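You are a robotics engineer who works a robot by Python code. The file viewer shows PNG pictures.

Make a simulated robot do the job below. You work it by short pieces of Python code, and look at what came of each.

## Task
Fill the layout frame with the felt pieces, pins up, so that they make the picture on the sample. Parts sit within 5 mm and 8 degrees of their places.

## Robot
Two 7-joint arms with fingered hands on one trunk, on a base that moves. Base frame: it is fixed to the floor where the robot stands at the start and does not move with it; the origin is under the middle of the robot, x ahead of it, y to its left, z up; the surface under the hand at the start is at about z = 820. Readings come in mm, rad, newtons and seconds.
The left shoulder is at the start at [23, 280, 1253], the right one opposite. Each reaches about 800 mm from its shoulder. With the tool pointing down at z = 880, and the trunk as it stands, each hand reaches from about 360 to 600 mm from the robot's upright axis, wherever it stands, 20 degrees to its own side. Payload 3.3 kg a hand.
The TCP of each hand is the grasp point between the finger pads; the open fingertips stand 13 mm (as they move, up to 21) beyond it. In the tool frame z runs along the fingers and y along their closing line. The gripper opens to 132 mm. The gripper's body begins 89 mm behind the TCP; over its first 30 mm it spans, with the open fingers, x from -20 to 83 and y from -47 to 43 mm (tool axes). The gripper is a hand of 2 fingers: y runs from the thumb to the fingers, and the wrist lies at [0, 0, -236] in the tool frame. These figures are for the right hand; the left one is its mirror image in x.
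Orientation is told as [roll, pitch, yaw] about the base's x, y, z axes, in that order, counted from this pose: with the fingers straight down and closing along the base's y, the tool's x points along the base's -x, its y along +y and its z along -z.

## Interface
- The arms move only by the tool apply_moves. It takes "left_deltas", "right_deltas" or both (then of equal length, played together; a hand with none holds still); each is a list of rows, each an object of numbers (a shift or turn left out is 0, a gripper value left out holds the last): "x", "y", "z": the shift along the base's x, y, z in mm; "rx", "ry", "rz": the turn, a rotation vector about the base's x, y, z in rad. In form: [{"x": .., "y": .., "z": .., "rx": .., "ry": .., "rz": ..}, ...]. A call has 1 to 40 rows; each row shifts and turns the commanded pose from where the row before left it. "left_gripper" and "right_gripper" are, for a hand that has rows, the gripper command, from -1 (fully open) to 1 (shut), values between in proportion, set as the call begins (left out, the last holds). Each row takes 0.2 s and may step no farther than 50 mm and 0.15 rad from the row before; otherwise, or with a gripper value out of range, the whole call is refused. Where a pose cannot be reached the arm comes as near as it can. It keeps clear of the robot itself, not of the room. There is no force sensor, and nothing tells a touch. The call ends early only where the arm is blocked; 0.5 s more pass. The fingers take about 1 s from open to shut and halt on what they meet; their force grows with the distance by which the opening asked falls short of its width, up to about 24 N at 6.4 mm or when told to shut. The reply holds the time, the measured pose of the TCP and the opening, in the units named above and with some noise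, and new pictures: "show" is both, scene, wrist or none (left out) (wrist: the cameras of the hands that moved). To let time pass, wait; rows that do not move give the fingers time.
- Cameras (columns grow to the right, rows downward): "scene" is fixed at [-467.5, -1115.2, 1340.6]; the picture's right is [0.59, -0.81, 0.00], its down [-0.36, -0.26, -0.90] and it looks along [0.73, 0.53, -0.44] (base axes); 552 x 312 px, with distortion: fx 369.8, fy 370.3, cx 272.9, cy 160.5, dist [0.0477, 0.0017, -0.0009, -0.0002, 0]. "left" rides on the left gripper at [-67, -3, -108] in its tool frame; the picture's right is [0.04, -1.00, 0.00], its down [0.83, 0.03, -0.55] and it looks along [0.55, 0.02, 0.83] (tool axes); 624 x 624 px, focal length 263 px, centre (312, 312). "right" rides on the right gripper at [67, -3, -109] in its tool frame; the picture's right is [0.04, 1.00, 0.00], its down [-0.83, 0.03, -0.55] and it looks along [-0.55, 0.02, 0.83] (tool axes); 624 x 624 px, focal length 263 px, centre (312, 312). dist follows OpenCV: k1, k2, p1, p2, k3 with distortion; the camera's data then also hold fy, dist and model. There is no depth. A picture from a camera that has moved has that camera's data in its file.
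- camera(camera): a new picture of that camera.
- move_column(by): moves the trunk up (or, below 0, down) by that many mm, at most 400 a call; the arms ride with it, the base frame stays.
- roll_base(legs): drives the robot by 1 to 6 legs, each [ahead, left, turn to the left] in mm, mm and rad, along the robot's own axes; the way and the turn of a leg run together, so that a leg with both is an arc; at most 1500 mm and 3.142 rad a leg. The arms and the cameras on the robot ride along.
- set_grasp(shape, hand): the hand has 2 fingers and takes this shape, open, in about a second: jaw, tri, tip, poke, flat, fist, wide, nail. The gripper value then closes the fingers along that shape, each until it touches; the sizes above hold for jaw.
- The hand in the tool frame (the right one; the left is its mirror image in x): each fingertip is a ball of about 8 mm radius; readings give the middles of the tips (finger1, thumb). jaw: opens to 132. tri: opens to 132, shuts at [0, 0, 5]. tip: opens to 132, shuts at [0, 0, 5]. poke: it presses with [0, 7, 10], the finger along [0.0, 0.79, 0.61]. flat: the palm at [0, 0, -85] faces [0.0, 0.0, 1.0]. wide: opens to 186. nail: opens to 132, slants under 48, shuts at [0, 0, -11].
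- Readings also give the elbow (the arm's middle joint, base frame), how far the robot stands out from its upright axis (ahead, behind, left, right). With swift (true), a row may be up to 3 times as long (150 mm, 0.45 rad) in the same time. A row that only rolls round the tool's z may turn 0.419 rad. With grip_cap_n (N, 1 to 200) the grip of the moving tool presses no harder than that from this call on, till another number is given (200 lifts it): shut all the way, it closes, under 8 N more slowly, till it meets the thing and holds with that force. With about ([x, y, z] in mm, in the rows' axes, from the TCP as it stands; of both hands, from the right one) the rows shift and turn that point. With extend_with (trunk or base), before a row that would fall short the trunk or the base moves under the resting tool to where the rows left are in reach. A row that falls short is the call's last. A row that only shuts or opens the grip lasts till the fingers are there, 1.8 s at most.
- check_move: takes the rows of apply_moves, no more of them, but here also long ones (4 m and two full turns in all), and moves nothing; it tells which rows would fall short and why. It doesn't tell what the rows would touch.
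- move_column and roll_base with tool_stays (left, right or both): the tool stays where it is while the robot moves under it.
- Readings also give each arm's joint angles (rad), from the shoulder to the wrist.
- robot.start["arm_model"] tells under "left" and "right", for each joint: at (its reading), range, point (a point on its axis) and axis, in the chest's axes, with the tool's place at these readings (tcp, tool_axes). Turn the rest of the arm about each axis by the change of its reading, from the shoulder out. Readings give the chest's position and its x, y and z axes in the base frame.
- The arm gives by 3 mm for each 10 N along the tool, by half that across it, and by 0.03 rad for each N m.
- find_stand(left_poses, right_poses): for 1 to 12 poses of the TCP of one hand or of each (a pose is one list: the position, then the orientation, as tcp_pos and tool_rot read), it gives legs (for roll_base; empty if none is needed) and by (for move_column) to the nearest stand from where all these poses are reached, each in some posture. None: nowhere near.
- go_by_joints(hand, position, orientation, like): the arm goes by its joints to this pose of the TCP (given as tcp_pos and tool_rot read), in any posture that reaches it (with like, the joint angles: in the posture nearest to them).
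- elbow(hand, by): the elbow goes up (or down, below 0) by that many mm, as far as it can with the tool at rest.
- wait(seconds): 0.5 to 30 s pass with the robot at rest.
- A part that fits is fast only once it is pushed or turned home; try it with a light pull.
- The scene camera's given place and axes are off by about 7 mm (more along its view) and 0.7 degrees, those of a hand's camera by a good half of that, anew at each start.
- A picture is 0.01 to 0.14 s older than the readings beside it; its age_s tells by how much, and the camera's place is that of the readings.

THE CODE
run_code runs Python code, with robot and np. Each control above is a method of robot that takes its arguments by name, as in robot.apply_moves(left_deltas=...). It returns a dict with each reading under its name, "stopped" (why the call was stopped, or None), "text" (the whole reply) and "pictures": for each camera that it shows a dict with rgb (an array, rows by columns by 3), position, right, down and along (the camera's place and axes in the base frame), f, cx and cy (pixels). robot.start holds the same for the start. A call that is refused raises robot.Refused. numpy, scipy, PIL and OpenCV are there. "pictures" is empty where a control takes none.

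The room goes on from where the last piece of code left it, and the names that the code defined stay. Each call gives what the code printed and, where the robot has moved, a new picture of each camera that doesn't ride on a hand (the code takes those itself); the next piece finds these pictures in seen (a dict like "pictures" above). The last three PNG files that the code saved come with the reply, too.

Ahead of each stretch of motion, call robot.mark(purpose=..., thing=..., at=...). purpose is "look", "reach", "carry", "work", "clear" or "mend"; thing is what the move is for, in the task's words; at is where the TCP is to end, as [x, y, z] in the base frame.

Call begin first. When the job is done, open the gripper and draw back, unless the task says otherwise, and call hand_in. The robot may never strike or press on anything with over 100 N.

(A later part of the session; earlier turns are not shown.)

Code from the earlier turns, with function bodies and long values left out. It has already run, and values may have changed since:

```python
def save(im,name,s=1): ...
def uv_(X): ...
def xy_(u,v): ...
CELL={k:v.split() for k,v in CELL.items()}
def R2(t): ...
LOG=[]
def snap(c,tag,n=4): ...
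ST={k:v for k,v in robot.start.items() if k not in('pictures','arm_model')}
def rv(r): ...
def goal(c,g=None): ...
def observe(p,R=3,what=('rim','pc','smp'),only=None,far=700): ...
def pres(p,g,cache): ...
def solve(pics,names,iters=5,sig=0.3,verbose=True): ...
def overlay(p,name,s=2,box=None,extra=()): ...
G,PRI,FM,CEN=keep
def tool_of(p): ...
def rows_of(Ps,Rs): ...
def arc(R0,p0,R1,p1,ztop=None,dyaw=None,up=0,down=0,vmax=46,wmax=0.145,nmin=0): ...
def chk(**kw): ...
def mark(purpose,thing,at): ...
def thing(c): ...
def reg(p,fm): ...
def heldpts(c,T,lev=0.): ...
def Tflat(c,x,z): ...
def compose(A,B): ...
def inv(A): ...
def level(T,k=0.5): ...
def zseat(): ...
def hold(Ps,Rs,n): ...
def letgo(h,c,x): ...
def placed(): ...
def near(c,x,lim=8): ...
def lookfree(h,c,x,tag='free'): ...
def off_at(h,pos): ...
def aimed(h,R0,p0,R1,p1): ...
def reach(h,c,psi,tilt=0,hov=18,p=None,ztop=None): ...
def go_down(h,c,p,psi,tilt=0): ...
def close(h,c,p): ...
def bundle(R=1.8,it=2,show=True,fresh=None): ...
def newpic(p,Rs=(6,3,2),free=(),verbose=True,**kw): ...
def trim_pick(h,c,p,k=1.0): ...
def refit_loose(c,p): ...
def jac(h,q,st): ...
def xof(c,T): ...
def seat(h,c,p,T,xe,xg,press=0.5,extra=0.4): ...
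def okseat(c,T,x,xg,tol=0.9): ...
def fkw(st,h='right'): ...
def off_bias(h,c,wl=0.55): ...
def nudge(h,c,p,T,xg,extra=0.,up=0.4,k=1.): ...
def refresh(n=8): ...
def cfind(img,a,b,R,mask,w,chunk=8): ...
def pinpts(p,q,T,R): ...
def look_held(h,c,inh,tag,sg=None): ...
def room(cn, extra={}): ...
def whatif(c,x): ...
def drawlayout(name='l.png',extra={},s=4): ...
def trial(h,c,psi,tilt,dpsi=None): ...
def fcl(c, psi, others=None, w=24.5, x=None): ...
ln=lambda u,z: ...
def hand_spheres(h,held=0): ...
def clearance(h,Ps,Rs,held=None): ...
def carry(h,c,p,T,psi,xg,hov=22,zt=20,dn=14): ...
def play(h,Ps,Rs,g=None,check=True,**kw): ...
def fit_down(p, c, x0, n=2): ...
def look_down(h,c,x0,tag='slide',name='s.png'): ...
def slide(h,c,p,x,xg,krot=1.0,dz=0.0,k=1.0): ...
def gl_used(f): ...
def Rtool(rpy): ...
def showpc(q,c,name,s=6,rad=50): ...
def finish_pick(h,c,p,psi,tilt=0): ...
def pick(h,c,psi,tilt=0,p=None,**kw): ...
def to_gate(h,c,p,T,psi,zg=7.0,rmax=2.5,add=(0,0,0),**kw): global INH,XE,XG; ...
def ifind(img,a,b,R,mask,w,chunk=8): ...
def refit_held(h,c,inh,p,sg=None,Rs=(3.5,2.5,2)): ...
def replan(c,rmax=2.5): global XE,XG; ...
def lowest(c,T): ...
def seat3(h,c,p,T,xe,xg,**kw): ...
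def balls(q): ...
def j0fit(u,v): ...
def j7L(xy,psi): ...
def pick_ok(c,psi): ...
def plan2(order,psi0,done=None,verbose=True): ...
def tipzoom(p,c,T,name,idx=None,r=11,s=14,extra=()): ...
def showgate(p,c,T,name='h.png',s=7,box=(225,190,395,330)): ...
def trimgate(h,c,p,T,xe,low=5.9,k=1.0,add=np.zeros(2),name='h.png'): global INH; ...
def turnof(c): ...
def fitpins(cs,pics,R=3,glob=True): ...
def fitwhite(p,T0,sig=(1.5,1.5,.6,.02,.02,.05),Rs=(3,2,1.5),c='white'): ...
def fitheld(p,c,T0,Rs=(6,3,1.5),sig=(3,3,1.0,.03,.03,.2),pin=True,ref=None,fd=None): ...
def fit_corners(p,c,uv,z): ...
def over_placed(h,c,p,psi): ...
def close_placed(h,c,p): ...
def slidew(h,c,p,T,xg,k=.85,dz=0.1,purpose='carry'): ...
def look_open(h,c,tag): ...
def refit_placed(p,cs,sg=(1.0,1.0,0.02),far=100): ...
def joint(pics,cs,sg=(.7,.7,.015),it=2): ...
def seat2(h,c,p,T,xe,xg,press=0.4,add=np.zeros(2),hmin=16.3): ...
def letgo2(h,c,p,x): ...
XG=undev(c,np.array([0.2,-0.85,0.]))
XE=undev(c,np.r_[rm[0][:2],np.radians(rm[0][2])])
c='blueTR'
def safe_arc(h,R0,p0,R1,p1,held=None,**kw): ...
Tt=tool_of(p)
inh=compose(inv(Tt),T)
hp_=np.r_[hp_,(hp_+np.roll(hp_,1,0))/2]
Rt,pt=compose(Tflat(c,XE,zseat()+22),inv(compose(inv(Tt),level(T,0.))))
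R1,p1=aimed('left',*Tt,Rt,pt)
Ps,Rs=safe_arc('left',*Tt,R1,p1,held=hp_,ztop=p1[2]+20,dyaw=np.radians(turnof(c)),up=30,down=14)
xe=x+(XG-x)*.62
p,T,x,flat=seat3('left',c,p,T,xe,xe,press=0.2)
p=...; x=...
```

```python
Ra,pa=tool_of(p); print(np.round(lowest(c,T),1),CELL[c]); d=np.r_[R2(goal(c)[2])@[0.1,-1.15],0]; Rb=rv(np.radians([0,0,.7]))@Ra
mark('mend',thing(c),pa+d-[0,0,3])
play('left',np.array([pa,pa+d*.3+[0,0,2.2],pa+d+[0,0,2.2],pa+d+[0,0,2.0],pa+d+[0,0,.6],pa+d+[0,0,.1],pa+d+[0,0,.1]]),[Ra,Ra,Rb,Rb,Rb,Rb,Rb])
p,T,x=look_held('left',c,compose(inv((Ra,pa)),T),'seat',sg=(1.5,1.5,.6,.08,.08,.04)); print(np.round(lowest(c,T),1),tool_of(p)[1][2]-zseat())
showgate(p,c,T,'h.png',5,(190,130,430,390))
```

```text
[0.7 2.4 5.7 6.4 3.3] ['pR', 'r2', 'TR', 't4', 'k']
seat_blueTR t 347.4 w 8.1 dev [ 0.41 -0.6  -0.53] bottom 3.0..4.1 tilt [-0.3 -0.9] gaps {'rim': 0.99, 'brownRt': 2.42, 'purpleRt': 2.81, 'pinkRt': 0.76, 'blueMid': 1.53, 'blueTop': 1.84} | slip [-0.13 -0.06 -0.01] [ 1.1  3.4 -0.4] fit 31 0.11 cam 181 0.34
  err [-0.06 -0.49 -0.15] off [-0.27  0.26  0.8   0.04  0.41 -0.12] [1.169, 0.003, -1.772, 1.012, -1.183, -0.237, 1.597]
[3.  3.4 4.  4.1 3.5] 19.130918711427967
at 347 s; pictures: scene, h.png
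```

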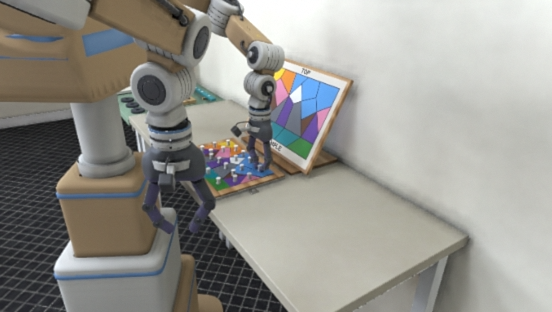

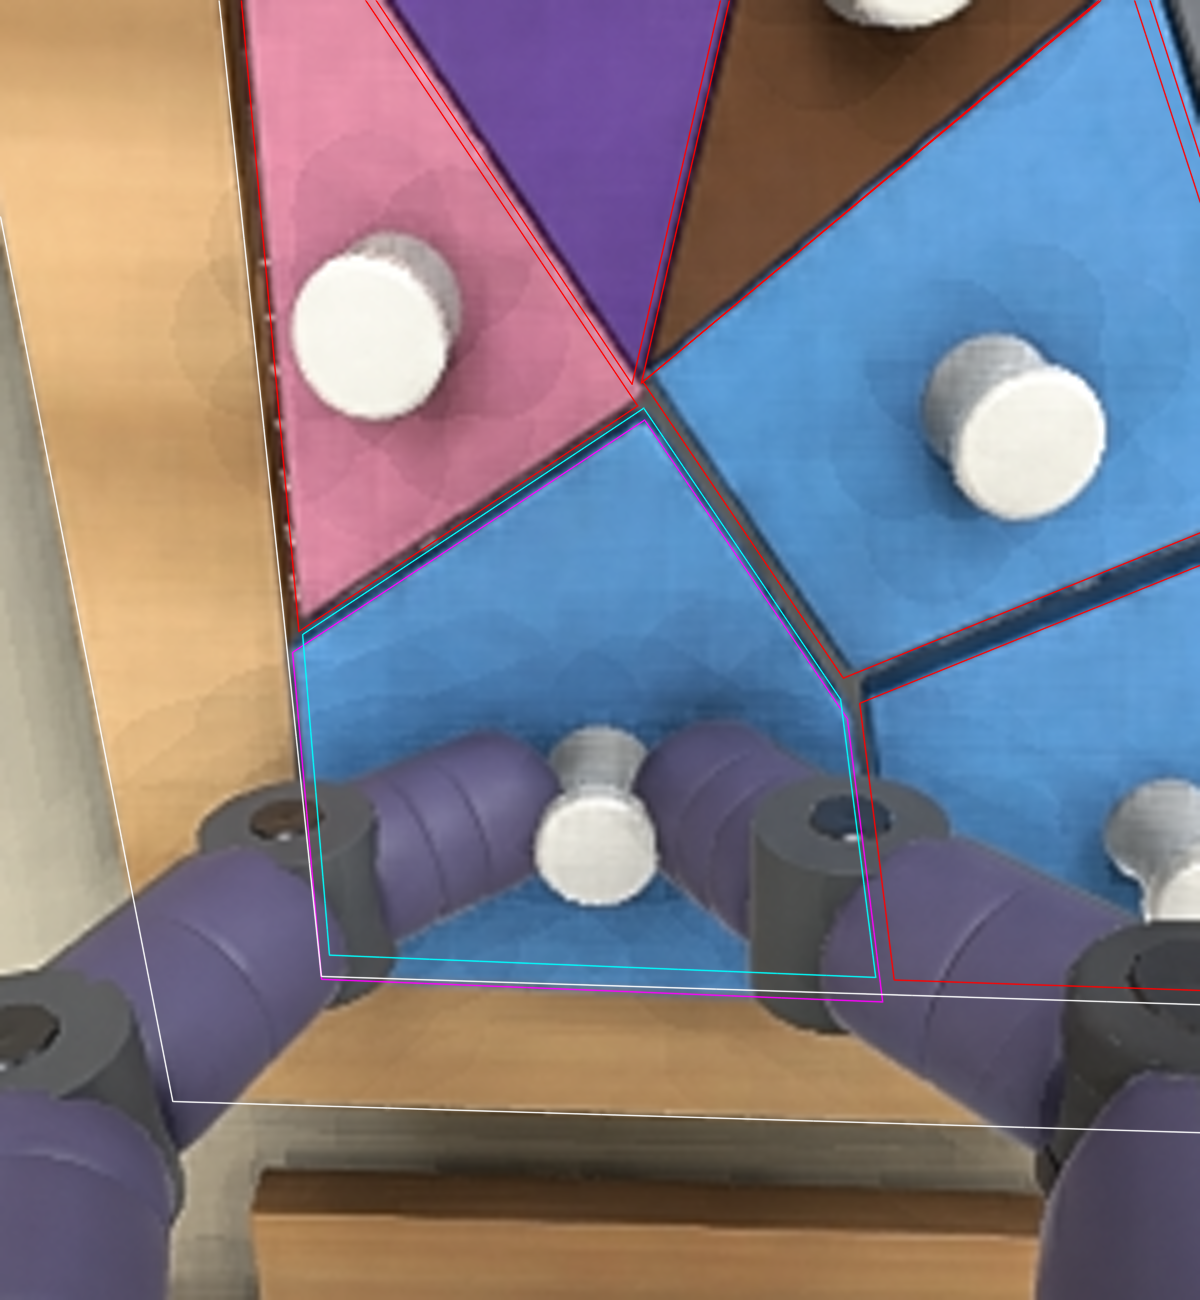

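```python
for q in LOG[-4:]: print(q['tag'],np.round(G['n_%d'%q['id']],3),q['st']['left_tcp_pos'],np.round(q['position'],1))
best=None; k='n_%d'%p['id']; n0=G[k].copy()
for dz in (0,-1.5,-3,-4.5):
    G[k]=G['n_%d'%LOG[-3]['id']]+[0,0,dz,0,0,0]
    for R_ in (3,2,1.5): observe(p,R_); solve([p],[k],verbose=False)
    r_=pres(p,G,{}); sc=(np.abs(r_)<.4).sum(); print(dz,len(r_),sc,round(float(np.median(np.abs(r_))),2),np.round(G[k],3),round(tool_of(p)[1][2]-zseat(),1))
    if best is None or sc>best[0]: best=(sc,G[k].copy())
inh=compose(inv(tool_of(LOG[-3])),LOG[-3]['T']); G[k]=best[1]; observe(p,1.5)
p,T,x=refit_held('left',c,inh,p,sg=(1.5,1.5,.6,.08,.08,.04)); showgate(p,c,T,'h.png',5,(190,130,430,390))
```

```text
hover_blueTR [ 1.606 -1.839 -0.62  -0.003  0.002 -0.004] [280.9, -542.9, 869.8] [ 217.2 -522.3  978.9]
gate_blueTR [ 1.994 -1.386 -1.246 -0.    -0.002 -0.001] [284.3, -541.0, 854.4] [ 220.  -520.6  964.1]
seat_blueTR [ 0.482 -1.839  0.276 -0.001  0.005 -0.003] [283.9, -542.0, 850.3] [ 220.3 -520.4  959.8]
seat_blueTR [ 1.205 -2.575  0.453 -0.002  0.004 -0.003] [282.0, -542.7, 851.6] [ 218.6 -520.4  959.8]
0 253 167 0.23 [ 1.878 -2.978 -1.146 -0.004 -0.004 -0.004] 17.5
-1.5 346 219 0.3 [ 2.309 -3.229 -1.713 -0.001 -0.006 -0.001] 17.0
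-3 345 217 0.33 [ 2.408 -3.168 -2.224  0.002 -0.006 -0.001] 16.4
-4.5 325 199 0.32 [ 2.292 -3.251 -2.48   0.005 -0.004 -0.001] 16.2
seat_blueTR t 347.4 w 8.1 dev [ 0.52  0.77 -0.33] bottom 0.7..2.5 tilt [-0.1 -1.5] gaps {'rim': 0.69, 'brownRt': 3.38, 'purpleRt': 3.77, 'pinkRt': 1.82, 'blueMid': 2.56, 'blueTop': 2.3} | slip [ 0.47 -0.31 -0.18] [-1.7 -1.3 -1. ] fit 31 0.11 cam 401 0.37
at 347 s; pictures: h.png
```

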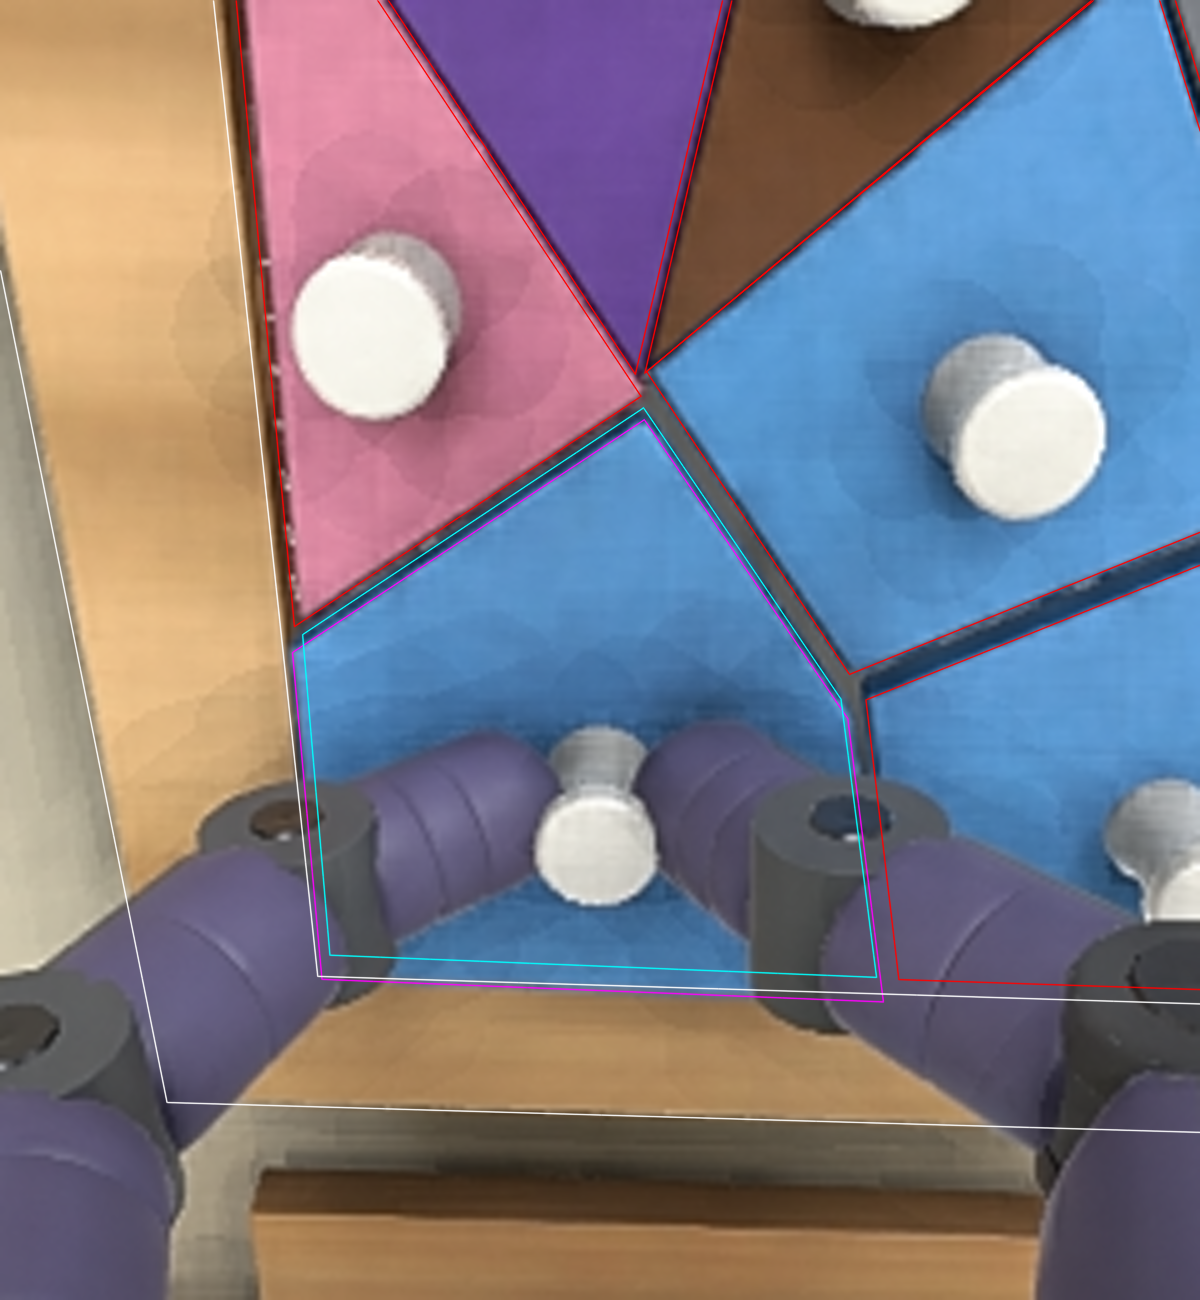

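```python
qs=LOG[-4:]; print(PRI[k])
for q in qs:
    kk='n_%d'%q['id']; PRI[kk]=(G['n_%d'%qs[1]['id']].copy(),np.array([2.5,2.5,2.5,.008,.008,.008]))
    for R_ in (5,4,3,2): observe(q,R_); solve([q],[kk],verbose=False)
    r_=pres(q,G,{}); print(q['tag'],len(r_),round(float(np.median(np.abs(r_))),2),np.round(G[kk],3),round(tool_of(q)[1][2]-zseat(),1))
joint(qs,['pinkRt','purpleRt','brownRt','blueMid','blueTop','grayC'],it=2)
p,T,x=refit_held('left',c,inh,p,sg=(1.5,1.5,.6,.08,.08,.04)); print(np.round(lowest(c,T),1),tool_of(p)[1][2]-zseat()); showgate(p,c,T,'h.png',5,(190,130,430,390)); overlay(p,'f.png',2)
```

```text
(array([0., 0., 0., 0., 0., 0.]), array([0.7  , 0.7  , 0.7  , 0.001, 0.001, 0.001]))
hover_blueTR 442 0.14 [ 2.208 -2.385 -1.647 -0.002 -0.003 -0.001] 36.3
gate_blueTR 428 0.12 [ 1.99  -1.374 -1.249 -0.001 -0.003 -0.001] 22.0
seat_blueTR 428 0.13 [ 1.307 -2.488 -1.029 -0.002 -0.003  0.001] 17.9
seat_blueTR 427 0.13 [ 2.125 -3.587 -0.97  -0.001 -0.002 -0.   ] 17.7
fit [(194, 442, 0.15), (195, 430, 0.13), (196, 425, 0.13), (197, 427, 0.14)]
{'pinkRt': [-0.04, -0.47, -0.38], 'purpleRt': [0.81, -1.23, -0.44], 'brownRt': [1.27, -1.08, -0.25], 'blueMid': [1.19, -2.56, -0.33], 'blueTop': [-0.3, -0.64, -0.14], 'grayC': [0.12, -0.96, -0.15]}
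seat_blueTR t 347.4 w 8.1 dev [ 0.99  0.61 -0.29] bottom 1.5..3.1 tilt [-0.1 -1.2] gaps {'rim': 0.52, 'brownRt': 3.07, 'purpleRt': 3.43, 'pinkRt': 1.42, 'blueMid': 2.83, 'blueTop': 2.68} | slip [ 0.47 -0.31 -0.18] [-1.7 -1.3 -1. ] fit 31 0.11 cam 427 0.14
[1.5 1.8 2.7 3.1 2.2] 17.674903012629557
at 347 s; pictures: h.png, f.png
```

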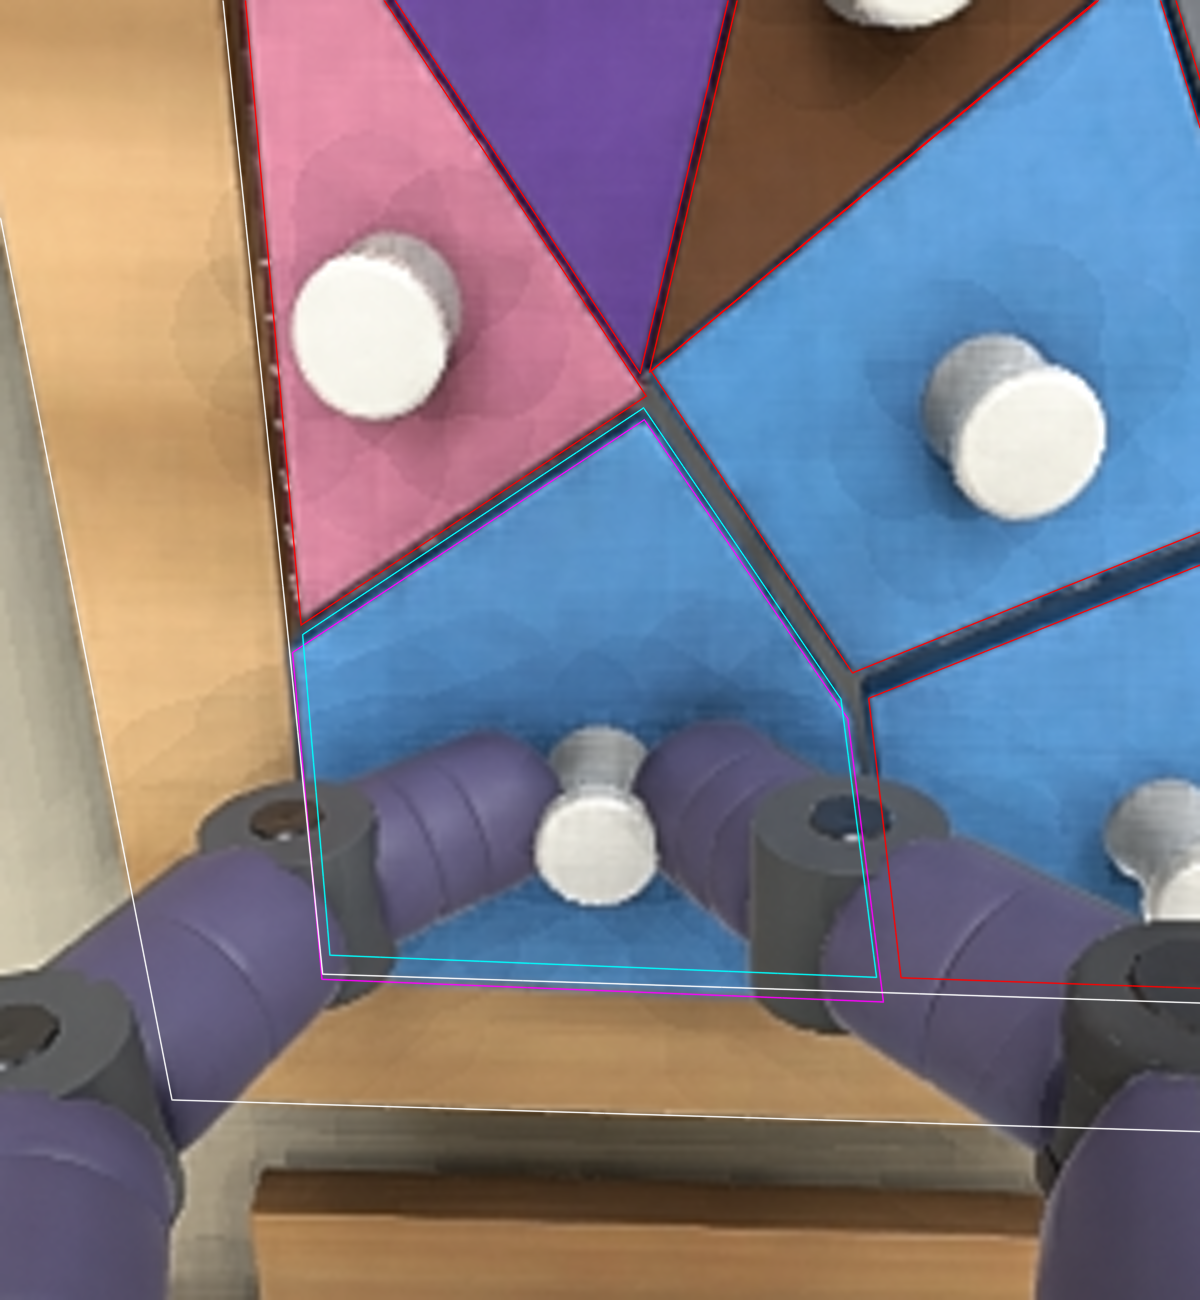

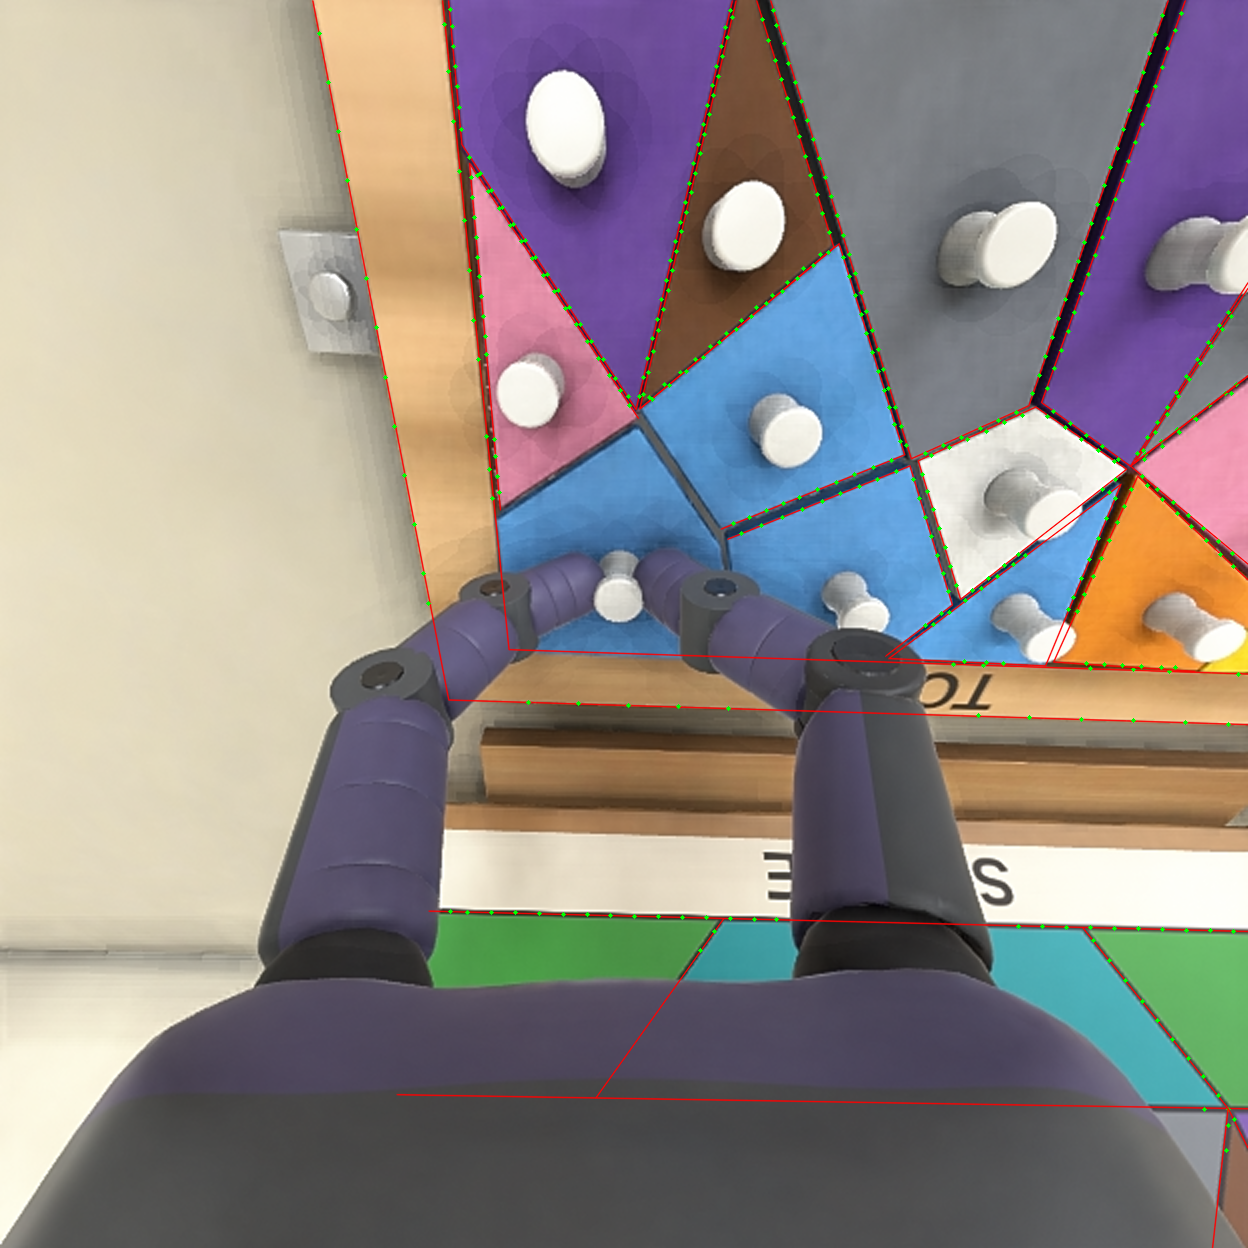

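```python
_newpic=newpic
def newpic(q,Rs=(6,3,2),free=(),verbose=True,**kw):
    kk='n_%d'%q['id']; prev=[o for o in LOG if o is not q and o['cam']==q['cam'] and 'n_%d'%o.get('id',-1) in G][-1]
    G[kk]=G['n_%d'%prev['id']].copy(); PRI[kk]=(G[kk].copy(),np.array([2.5,2.5,2.5,.008,.008,.008]))
    for R_ in (5,4,3,2): observe(q,R_); solve([q],[kk],verbose=False)
Ra,pa=tool_of(p); d=np.r_[R2(goal(c)[2])@[-0.4,-0.5],-1.6]; mark('carry',thing(c),pa+d)
play('left',np.array([pa,pa+d*[1,1,.5],pa+d,pa+d]),[Ra]*4)
p,T,x=look_held('left',c,compose(inv((Ra,pa)),T),'seat',sg=(1.5,1.5,.6,.05,.05,.04)); print(np.round(lowest(c,T),1),tool_of(p)[1][2]-zseat())
if lowest(c,T).max()<2.6: p,x=letgo2('left',c,p,x)
else: showgate(p,c,T,'h.png',5,(190,130,430,390))
```

```text
seat_blueTR t 348.1 w 8.1 dev [ 0.48 -0.1  -0.18] bottom -1.3..-0.1 tilt [-0.7 -0.7] gaps {'rim': 1.08, 'brownRt': 2.73, 'purpleRt': 3.09, 'pinkRt': 1.07, 'blueMid': 1.98, 'blueTop': 2.01} | slip [ 0.17 -0.19 -0.41] [-0.5  0.5  0.1] fit 31 0.16 cam 432 0.14
  err [-0.34  0.36 -0.98] off [ 0.25 -0.41 -1.64  0.05  0.03  0.04] [1.162, 0.003, -1.775, 1.011, -1.176, -0.239, 1.595]
[-1.3 -0.7 -0.1 -0.5 -1. ] 15.091996407284796
  t 349.6 w 22.6 [[0.3, 19.7, 5.0], [0.1, -19.8, 4.8]]
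  moved {'blueTR': [0.57, -0.44, 0.71]}
free t 349.6 w 22.6 dev [ 0.61 -0.21  0.28] [ 0.57 -0.44  0.71] gaps {'rim': 0.88, 'brownRt': 2.19, 'purpleRt': 2.28, 'pinkRt': 0.6, 'blueMid': 1.73, 'blueTop': 1.48} fit 32 0.28 cam 462 0.14
at 350 s; pictures: scene, s.png
```

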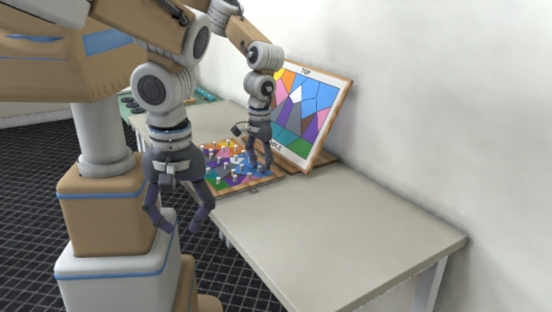

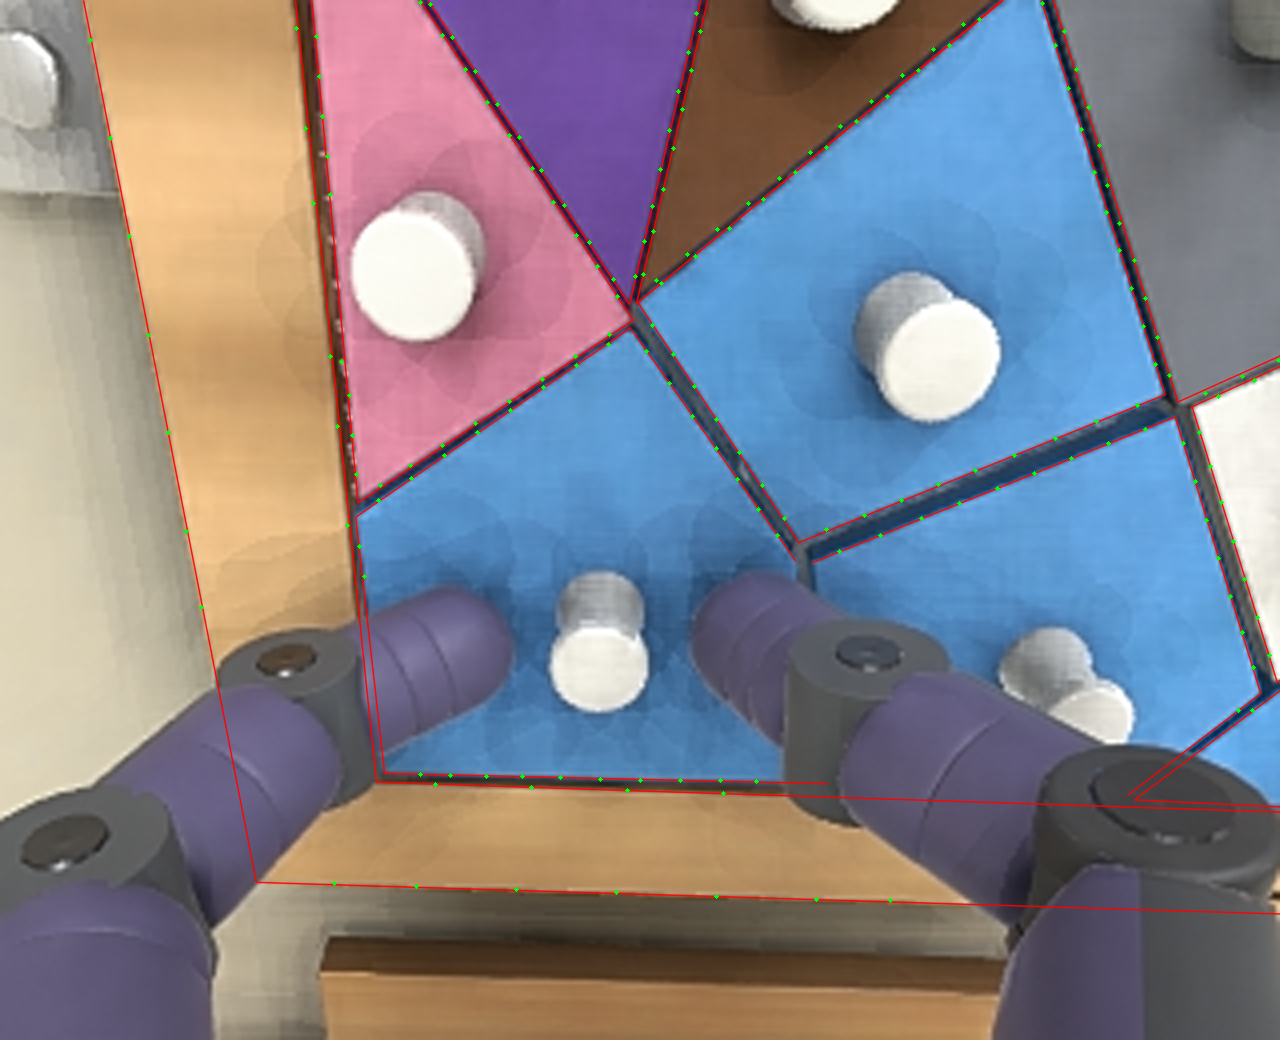

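```python
Ra,pa=tool_of(p); pk=np.r_[xy_(425,-290),985]; mark('clear',thing(c),pk)
Ps,Rs=arc(Ra,pa,Ra,pk,ztop=985,up=45,down=0); print(np.round(np.c_[uv_(Ps),Ps[:,2]]),clearance('left',Ps,Rs).min(0)); t_=chk(left_deltas=rows_of(Ps,Rs)); print(t_); assert t_ is None
n_=int(np.argmax(Ps[:,2]>pa[2]+38))
play('left',Ps[:n_+1],Rs[:n_+1]); play('left',Ps[n_:],Rs[n_:],-1)
print(ST['left_width'],ST['left_tcp_pos'])
pf=snap('left','final'); save(pf['rgb'],'f.png',2)
```

```text
[[ 460. -407.  849.]
 [ 460. -407.  861.]
 [ 460. -407.  882.]
 [ 460. -405.  918.]
 [ 455. -390.  957.]
 [ 444. -353.  972.]
 [ 435. -323.  974.]
 [ 430. -307.  977.]
 [ 427. -297.  980.]
 [ 426. -293.  983.]
 [ 425. -290.  985.]] [ 92.673 203.878]
None
131.1 [291.2, -421.2, 985.4]
at 352 s; pictures: scene, f.png
```

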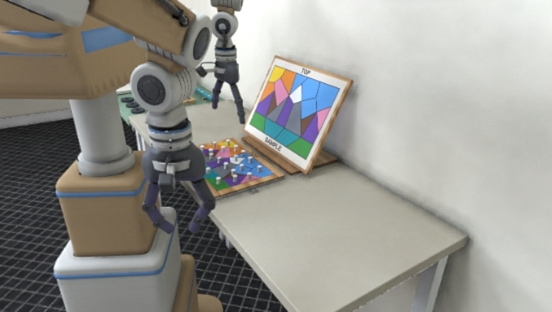

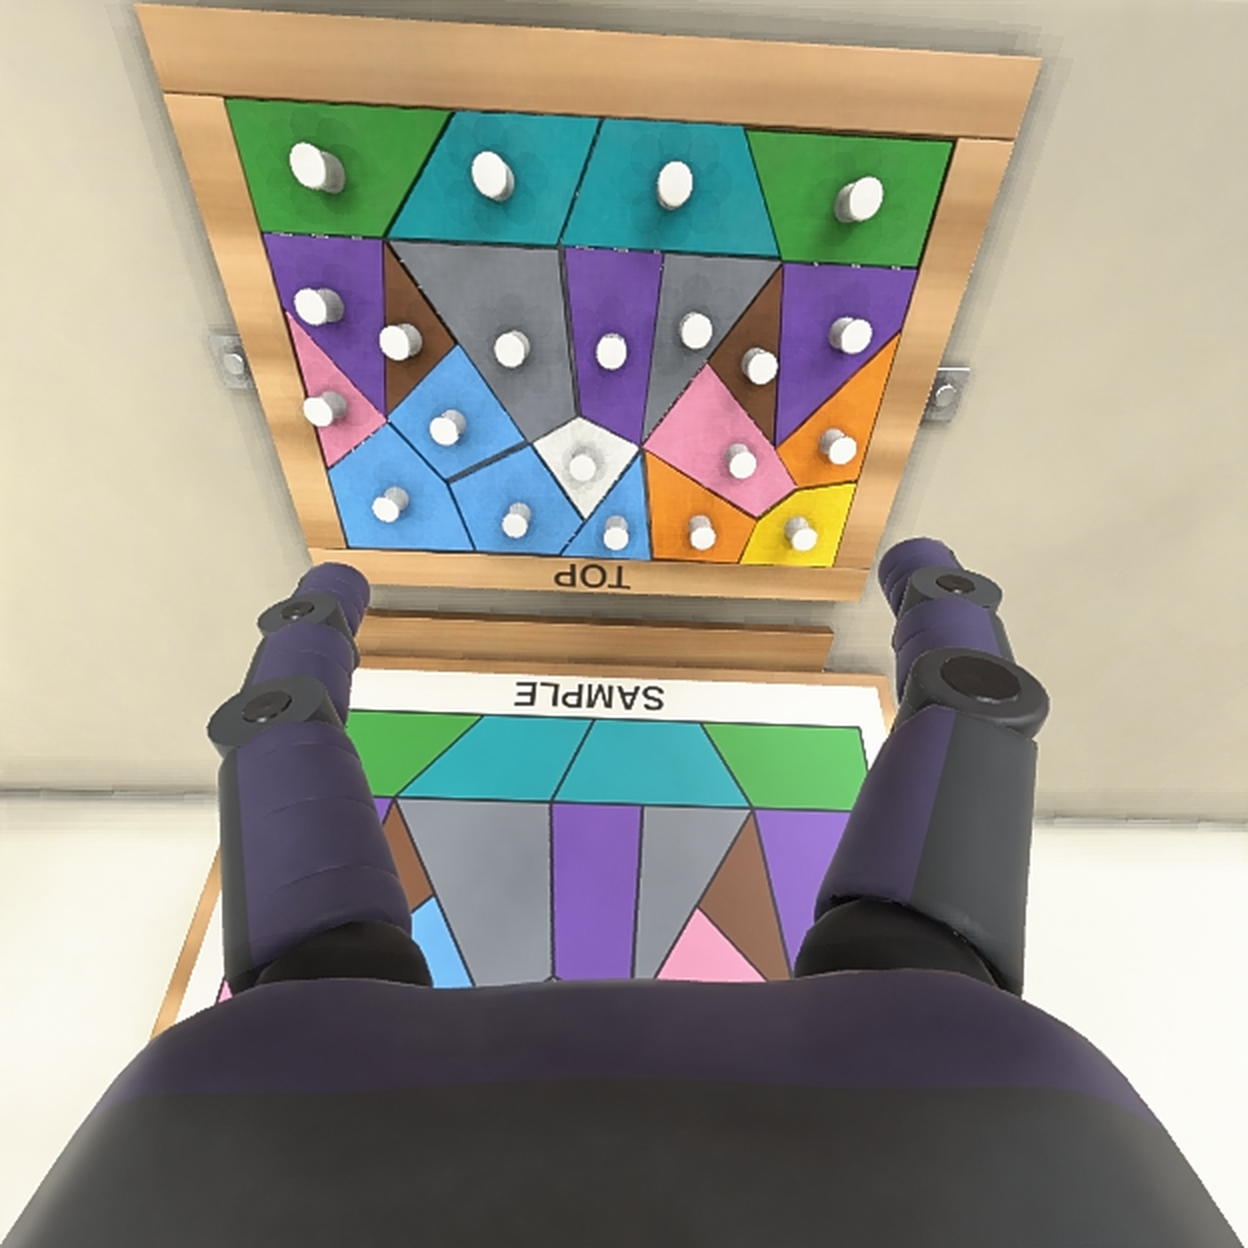

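```python
try:
    reg(pf,'open'); newpic(pf); print(joint([pf],placed()))
except Exception as e:
    import traceback; traceback.print_exc()
from PIL import Image
r=robot.camera(camera='left'); Image.fromarray(r['pictures']['left']['rgb']).resize((1248,1248),Image.LANCZOS).save('/tmp/fin_left.png')
r2=robot.camera(camera='scene'); Image.fromarray(r2['pictures']['scene']['rgb']).resize((1656,936),Image.LANCZOS).save('/tmp/fin_scene.png')
print(r2['text'][:1500])
```

```text
fit [(200, 610, 0.11)]
{'greenBL': [-0.21, 0.08, -0.03], 'tealBL': [0.31, -1.17, -0.01], 'tealBR': [0.81, -0.93, 0.19], 'greenBR': [1.56, -0.69, 0.08], 'purpleLf': [-0.99, 0.04, 0.13], 'brownLf': [-0.83, 0.29, -0.3], 'grayLf': [-1.31, -0.8, -0.49], 'purpleC': [-1.39, -1.64, -0.8], 'grayC': [0.12, -0.35, 0.06], 'brownRt': [1.22, -0.75, -0.23], 'purpleRt': [1.19, -1.0, -0.71], 'pinkRt': [0.29, -0.64, -0.18], 'orangeLf': [-1.19, 0.49, 0.28], 'pinkLf': [-0.93, -0.82, -0.66], 'white': [-1.15, -1.22, 0.3], 'blueMid': [1.24, -2.26, -0.23], 'blueTR': [0.51, -0.38, 0.49], 'blueTop': [-0.35, -0.57, -0.15], 'blueTri': [-0.65, 0.65, -1.03], 'orangeTop': [-1.65, 0.15, -2.08], 'yellow': [-1.04, 1.17, 0.19]}
None
taken
at 352 s; pictures: fin_left.png, fin_scene.png
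```

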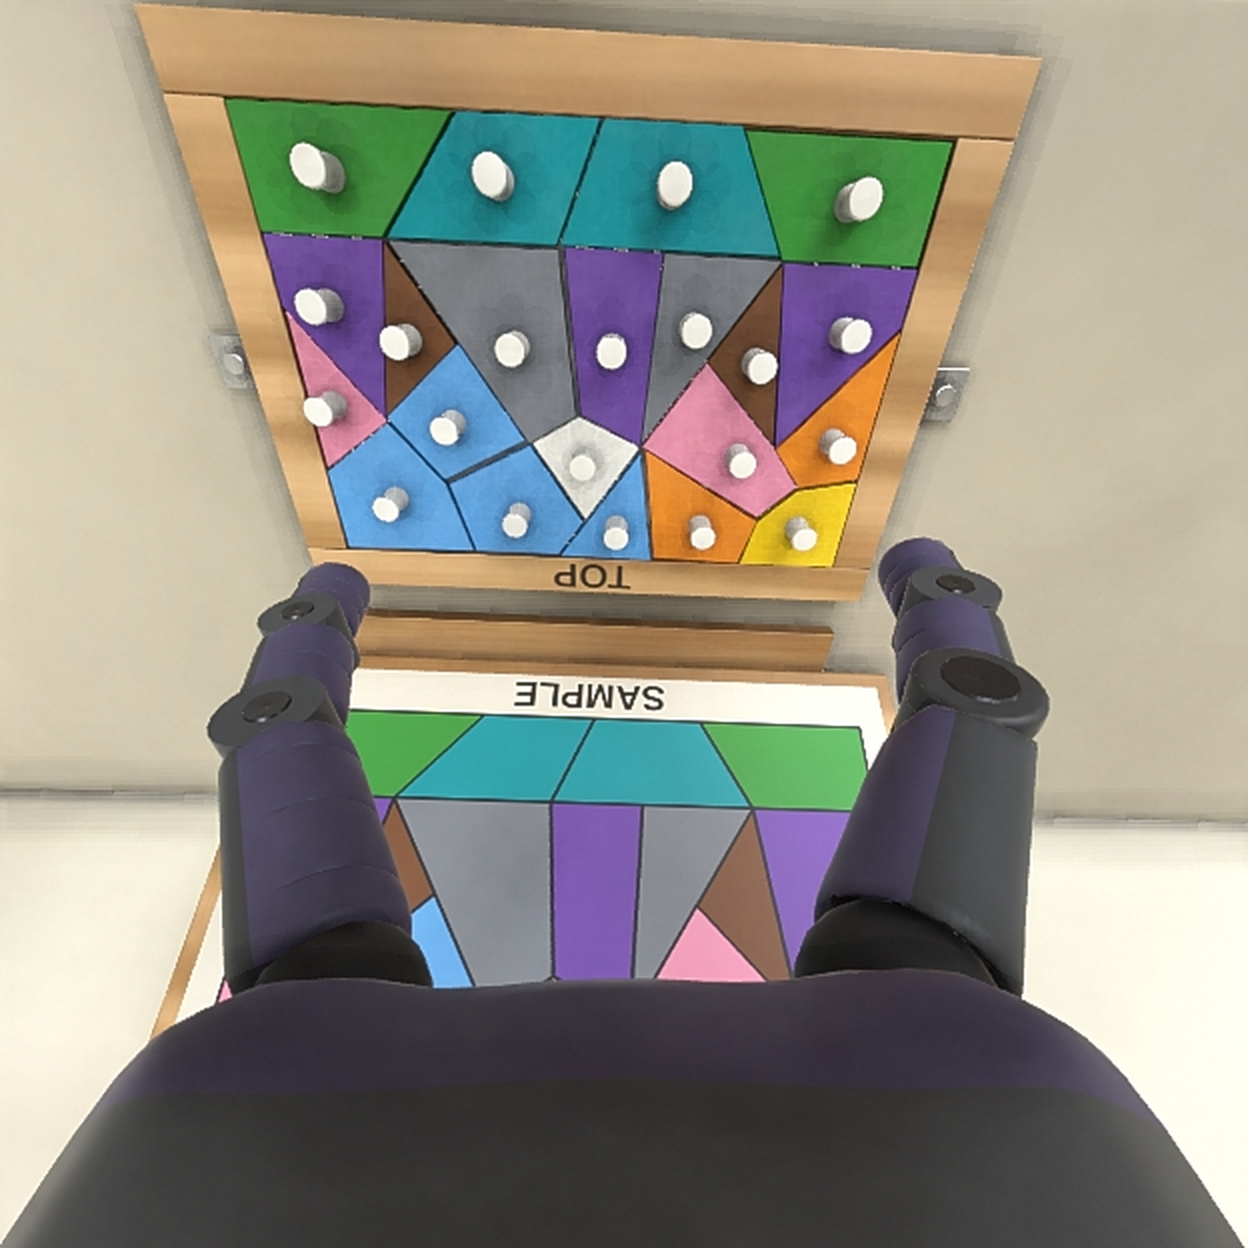

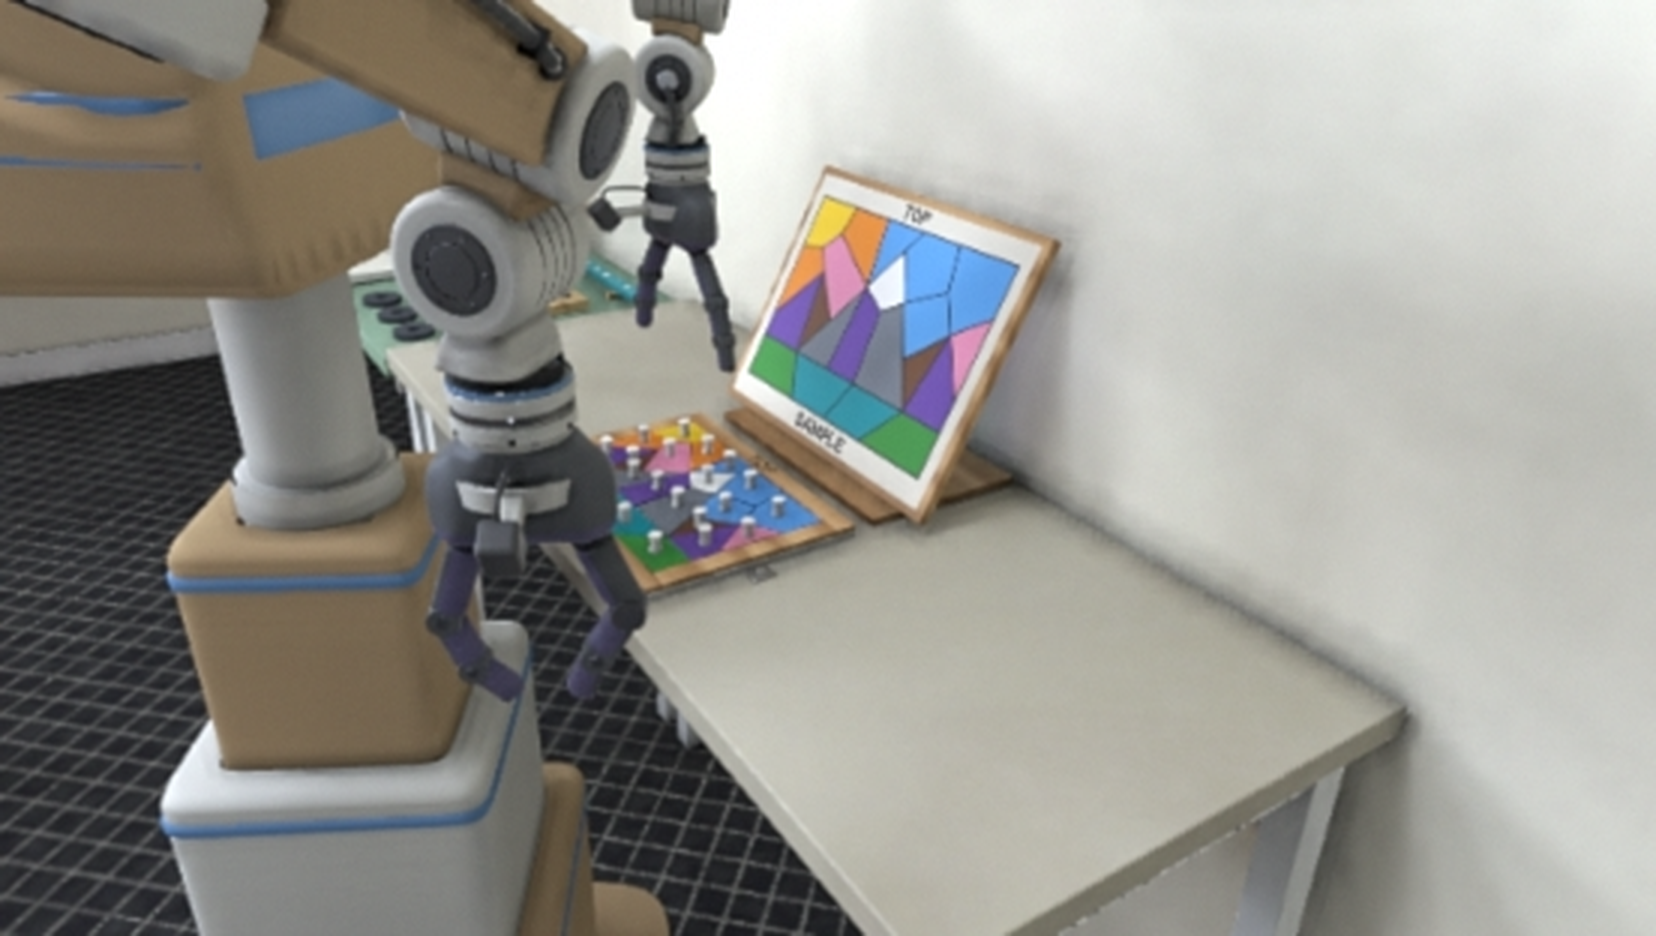

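Request:
hand_in()

```text
Handed in.
```

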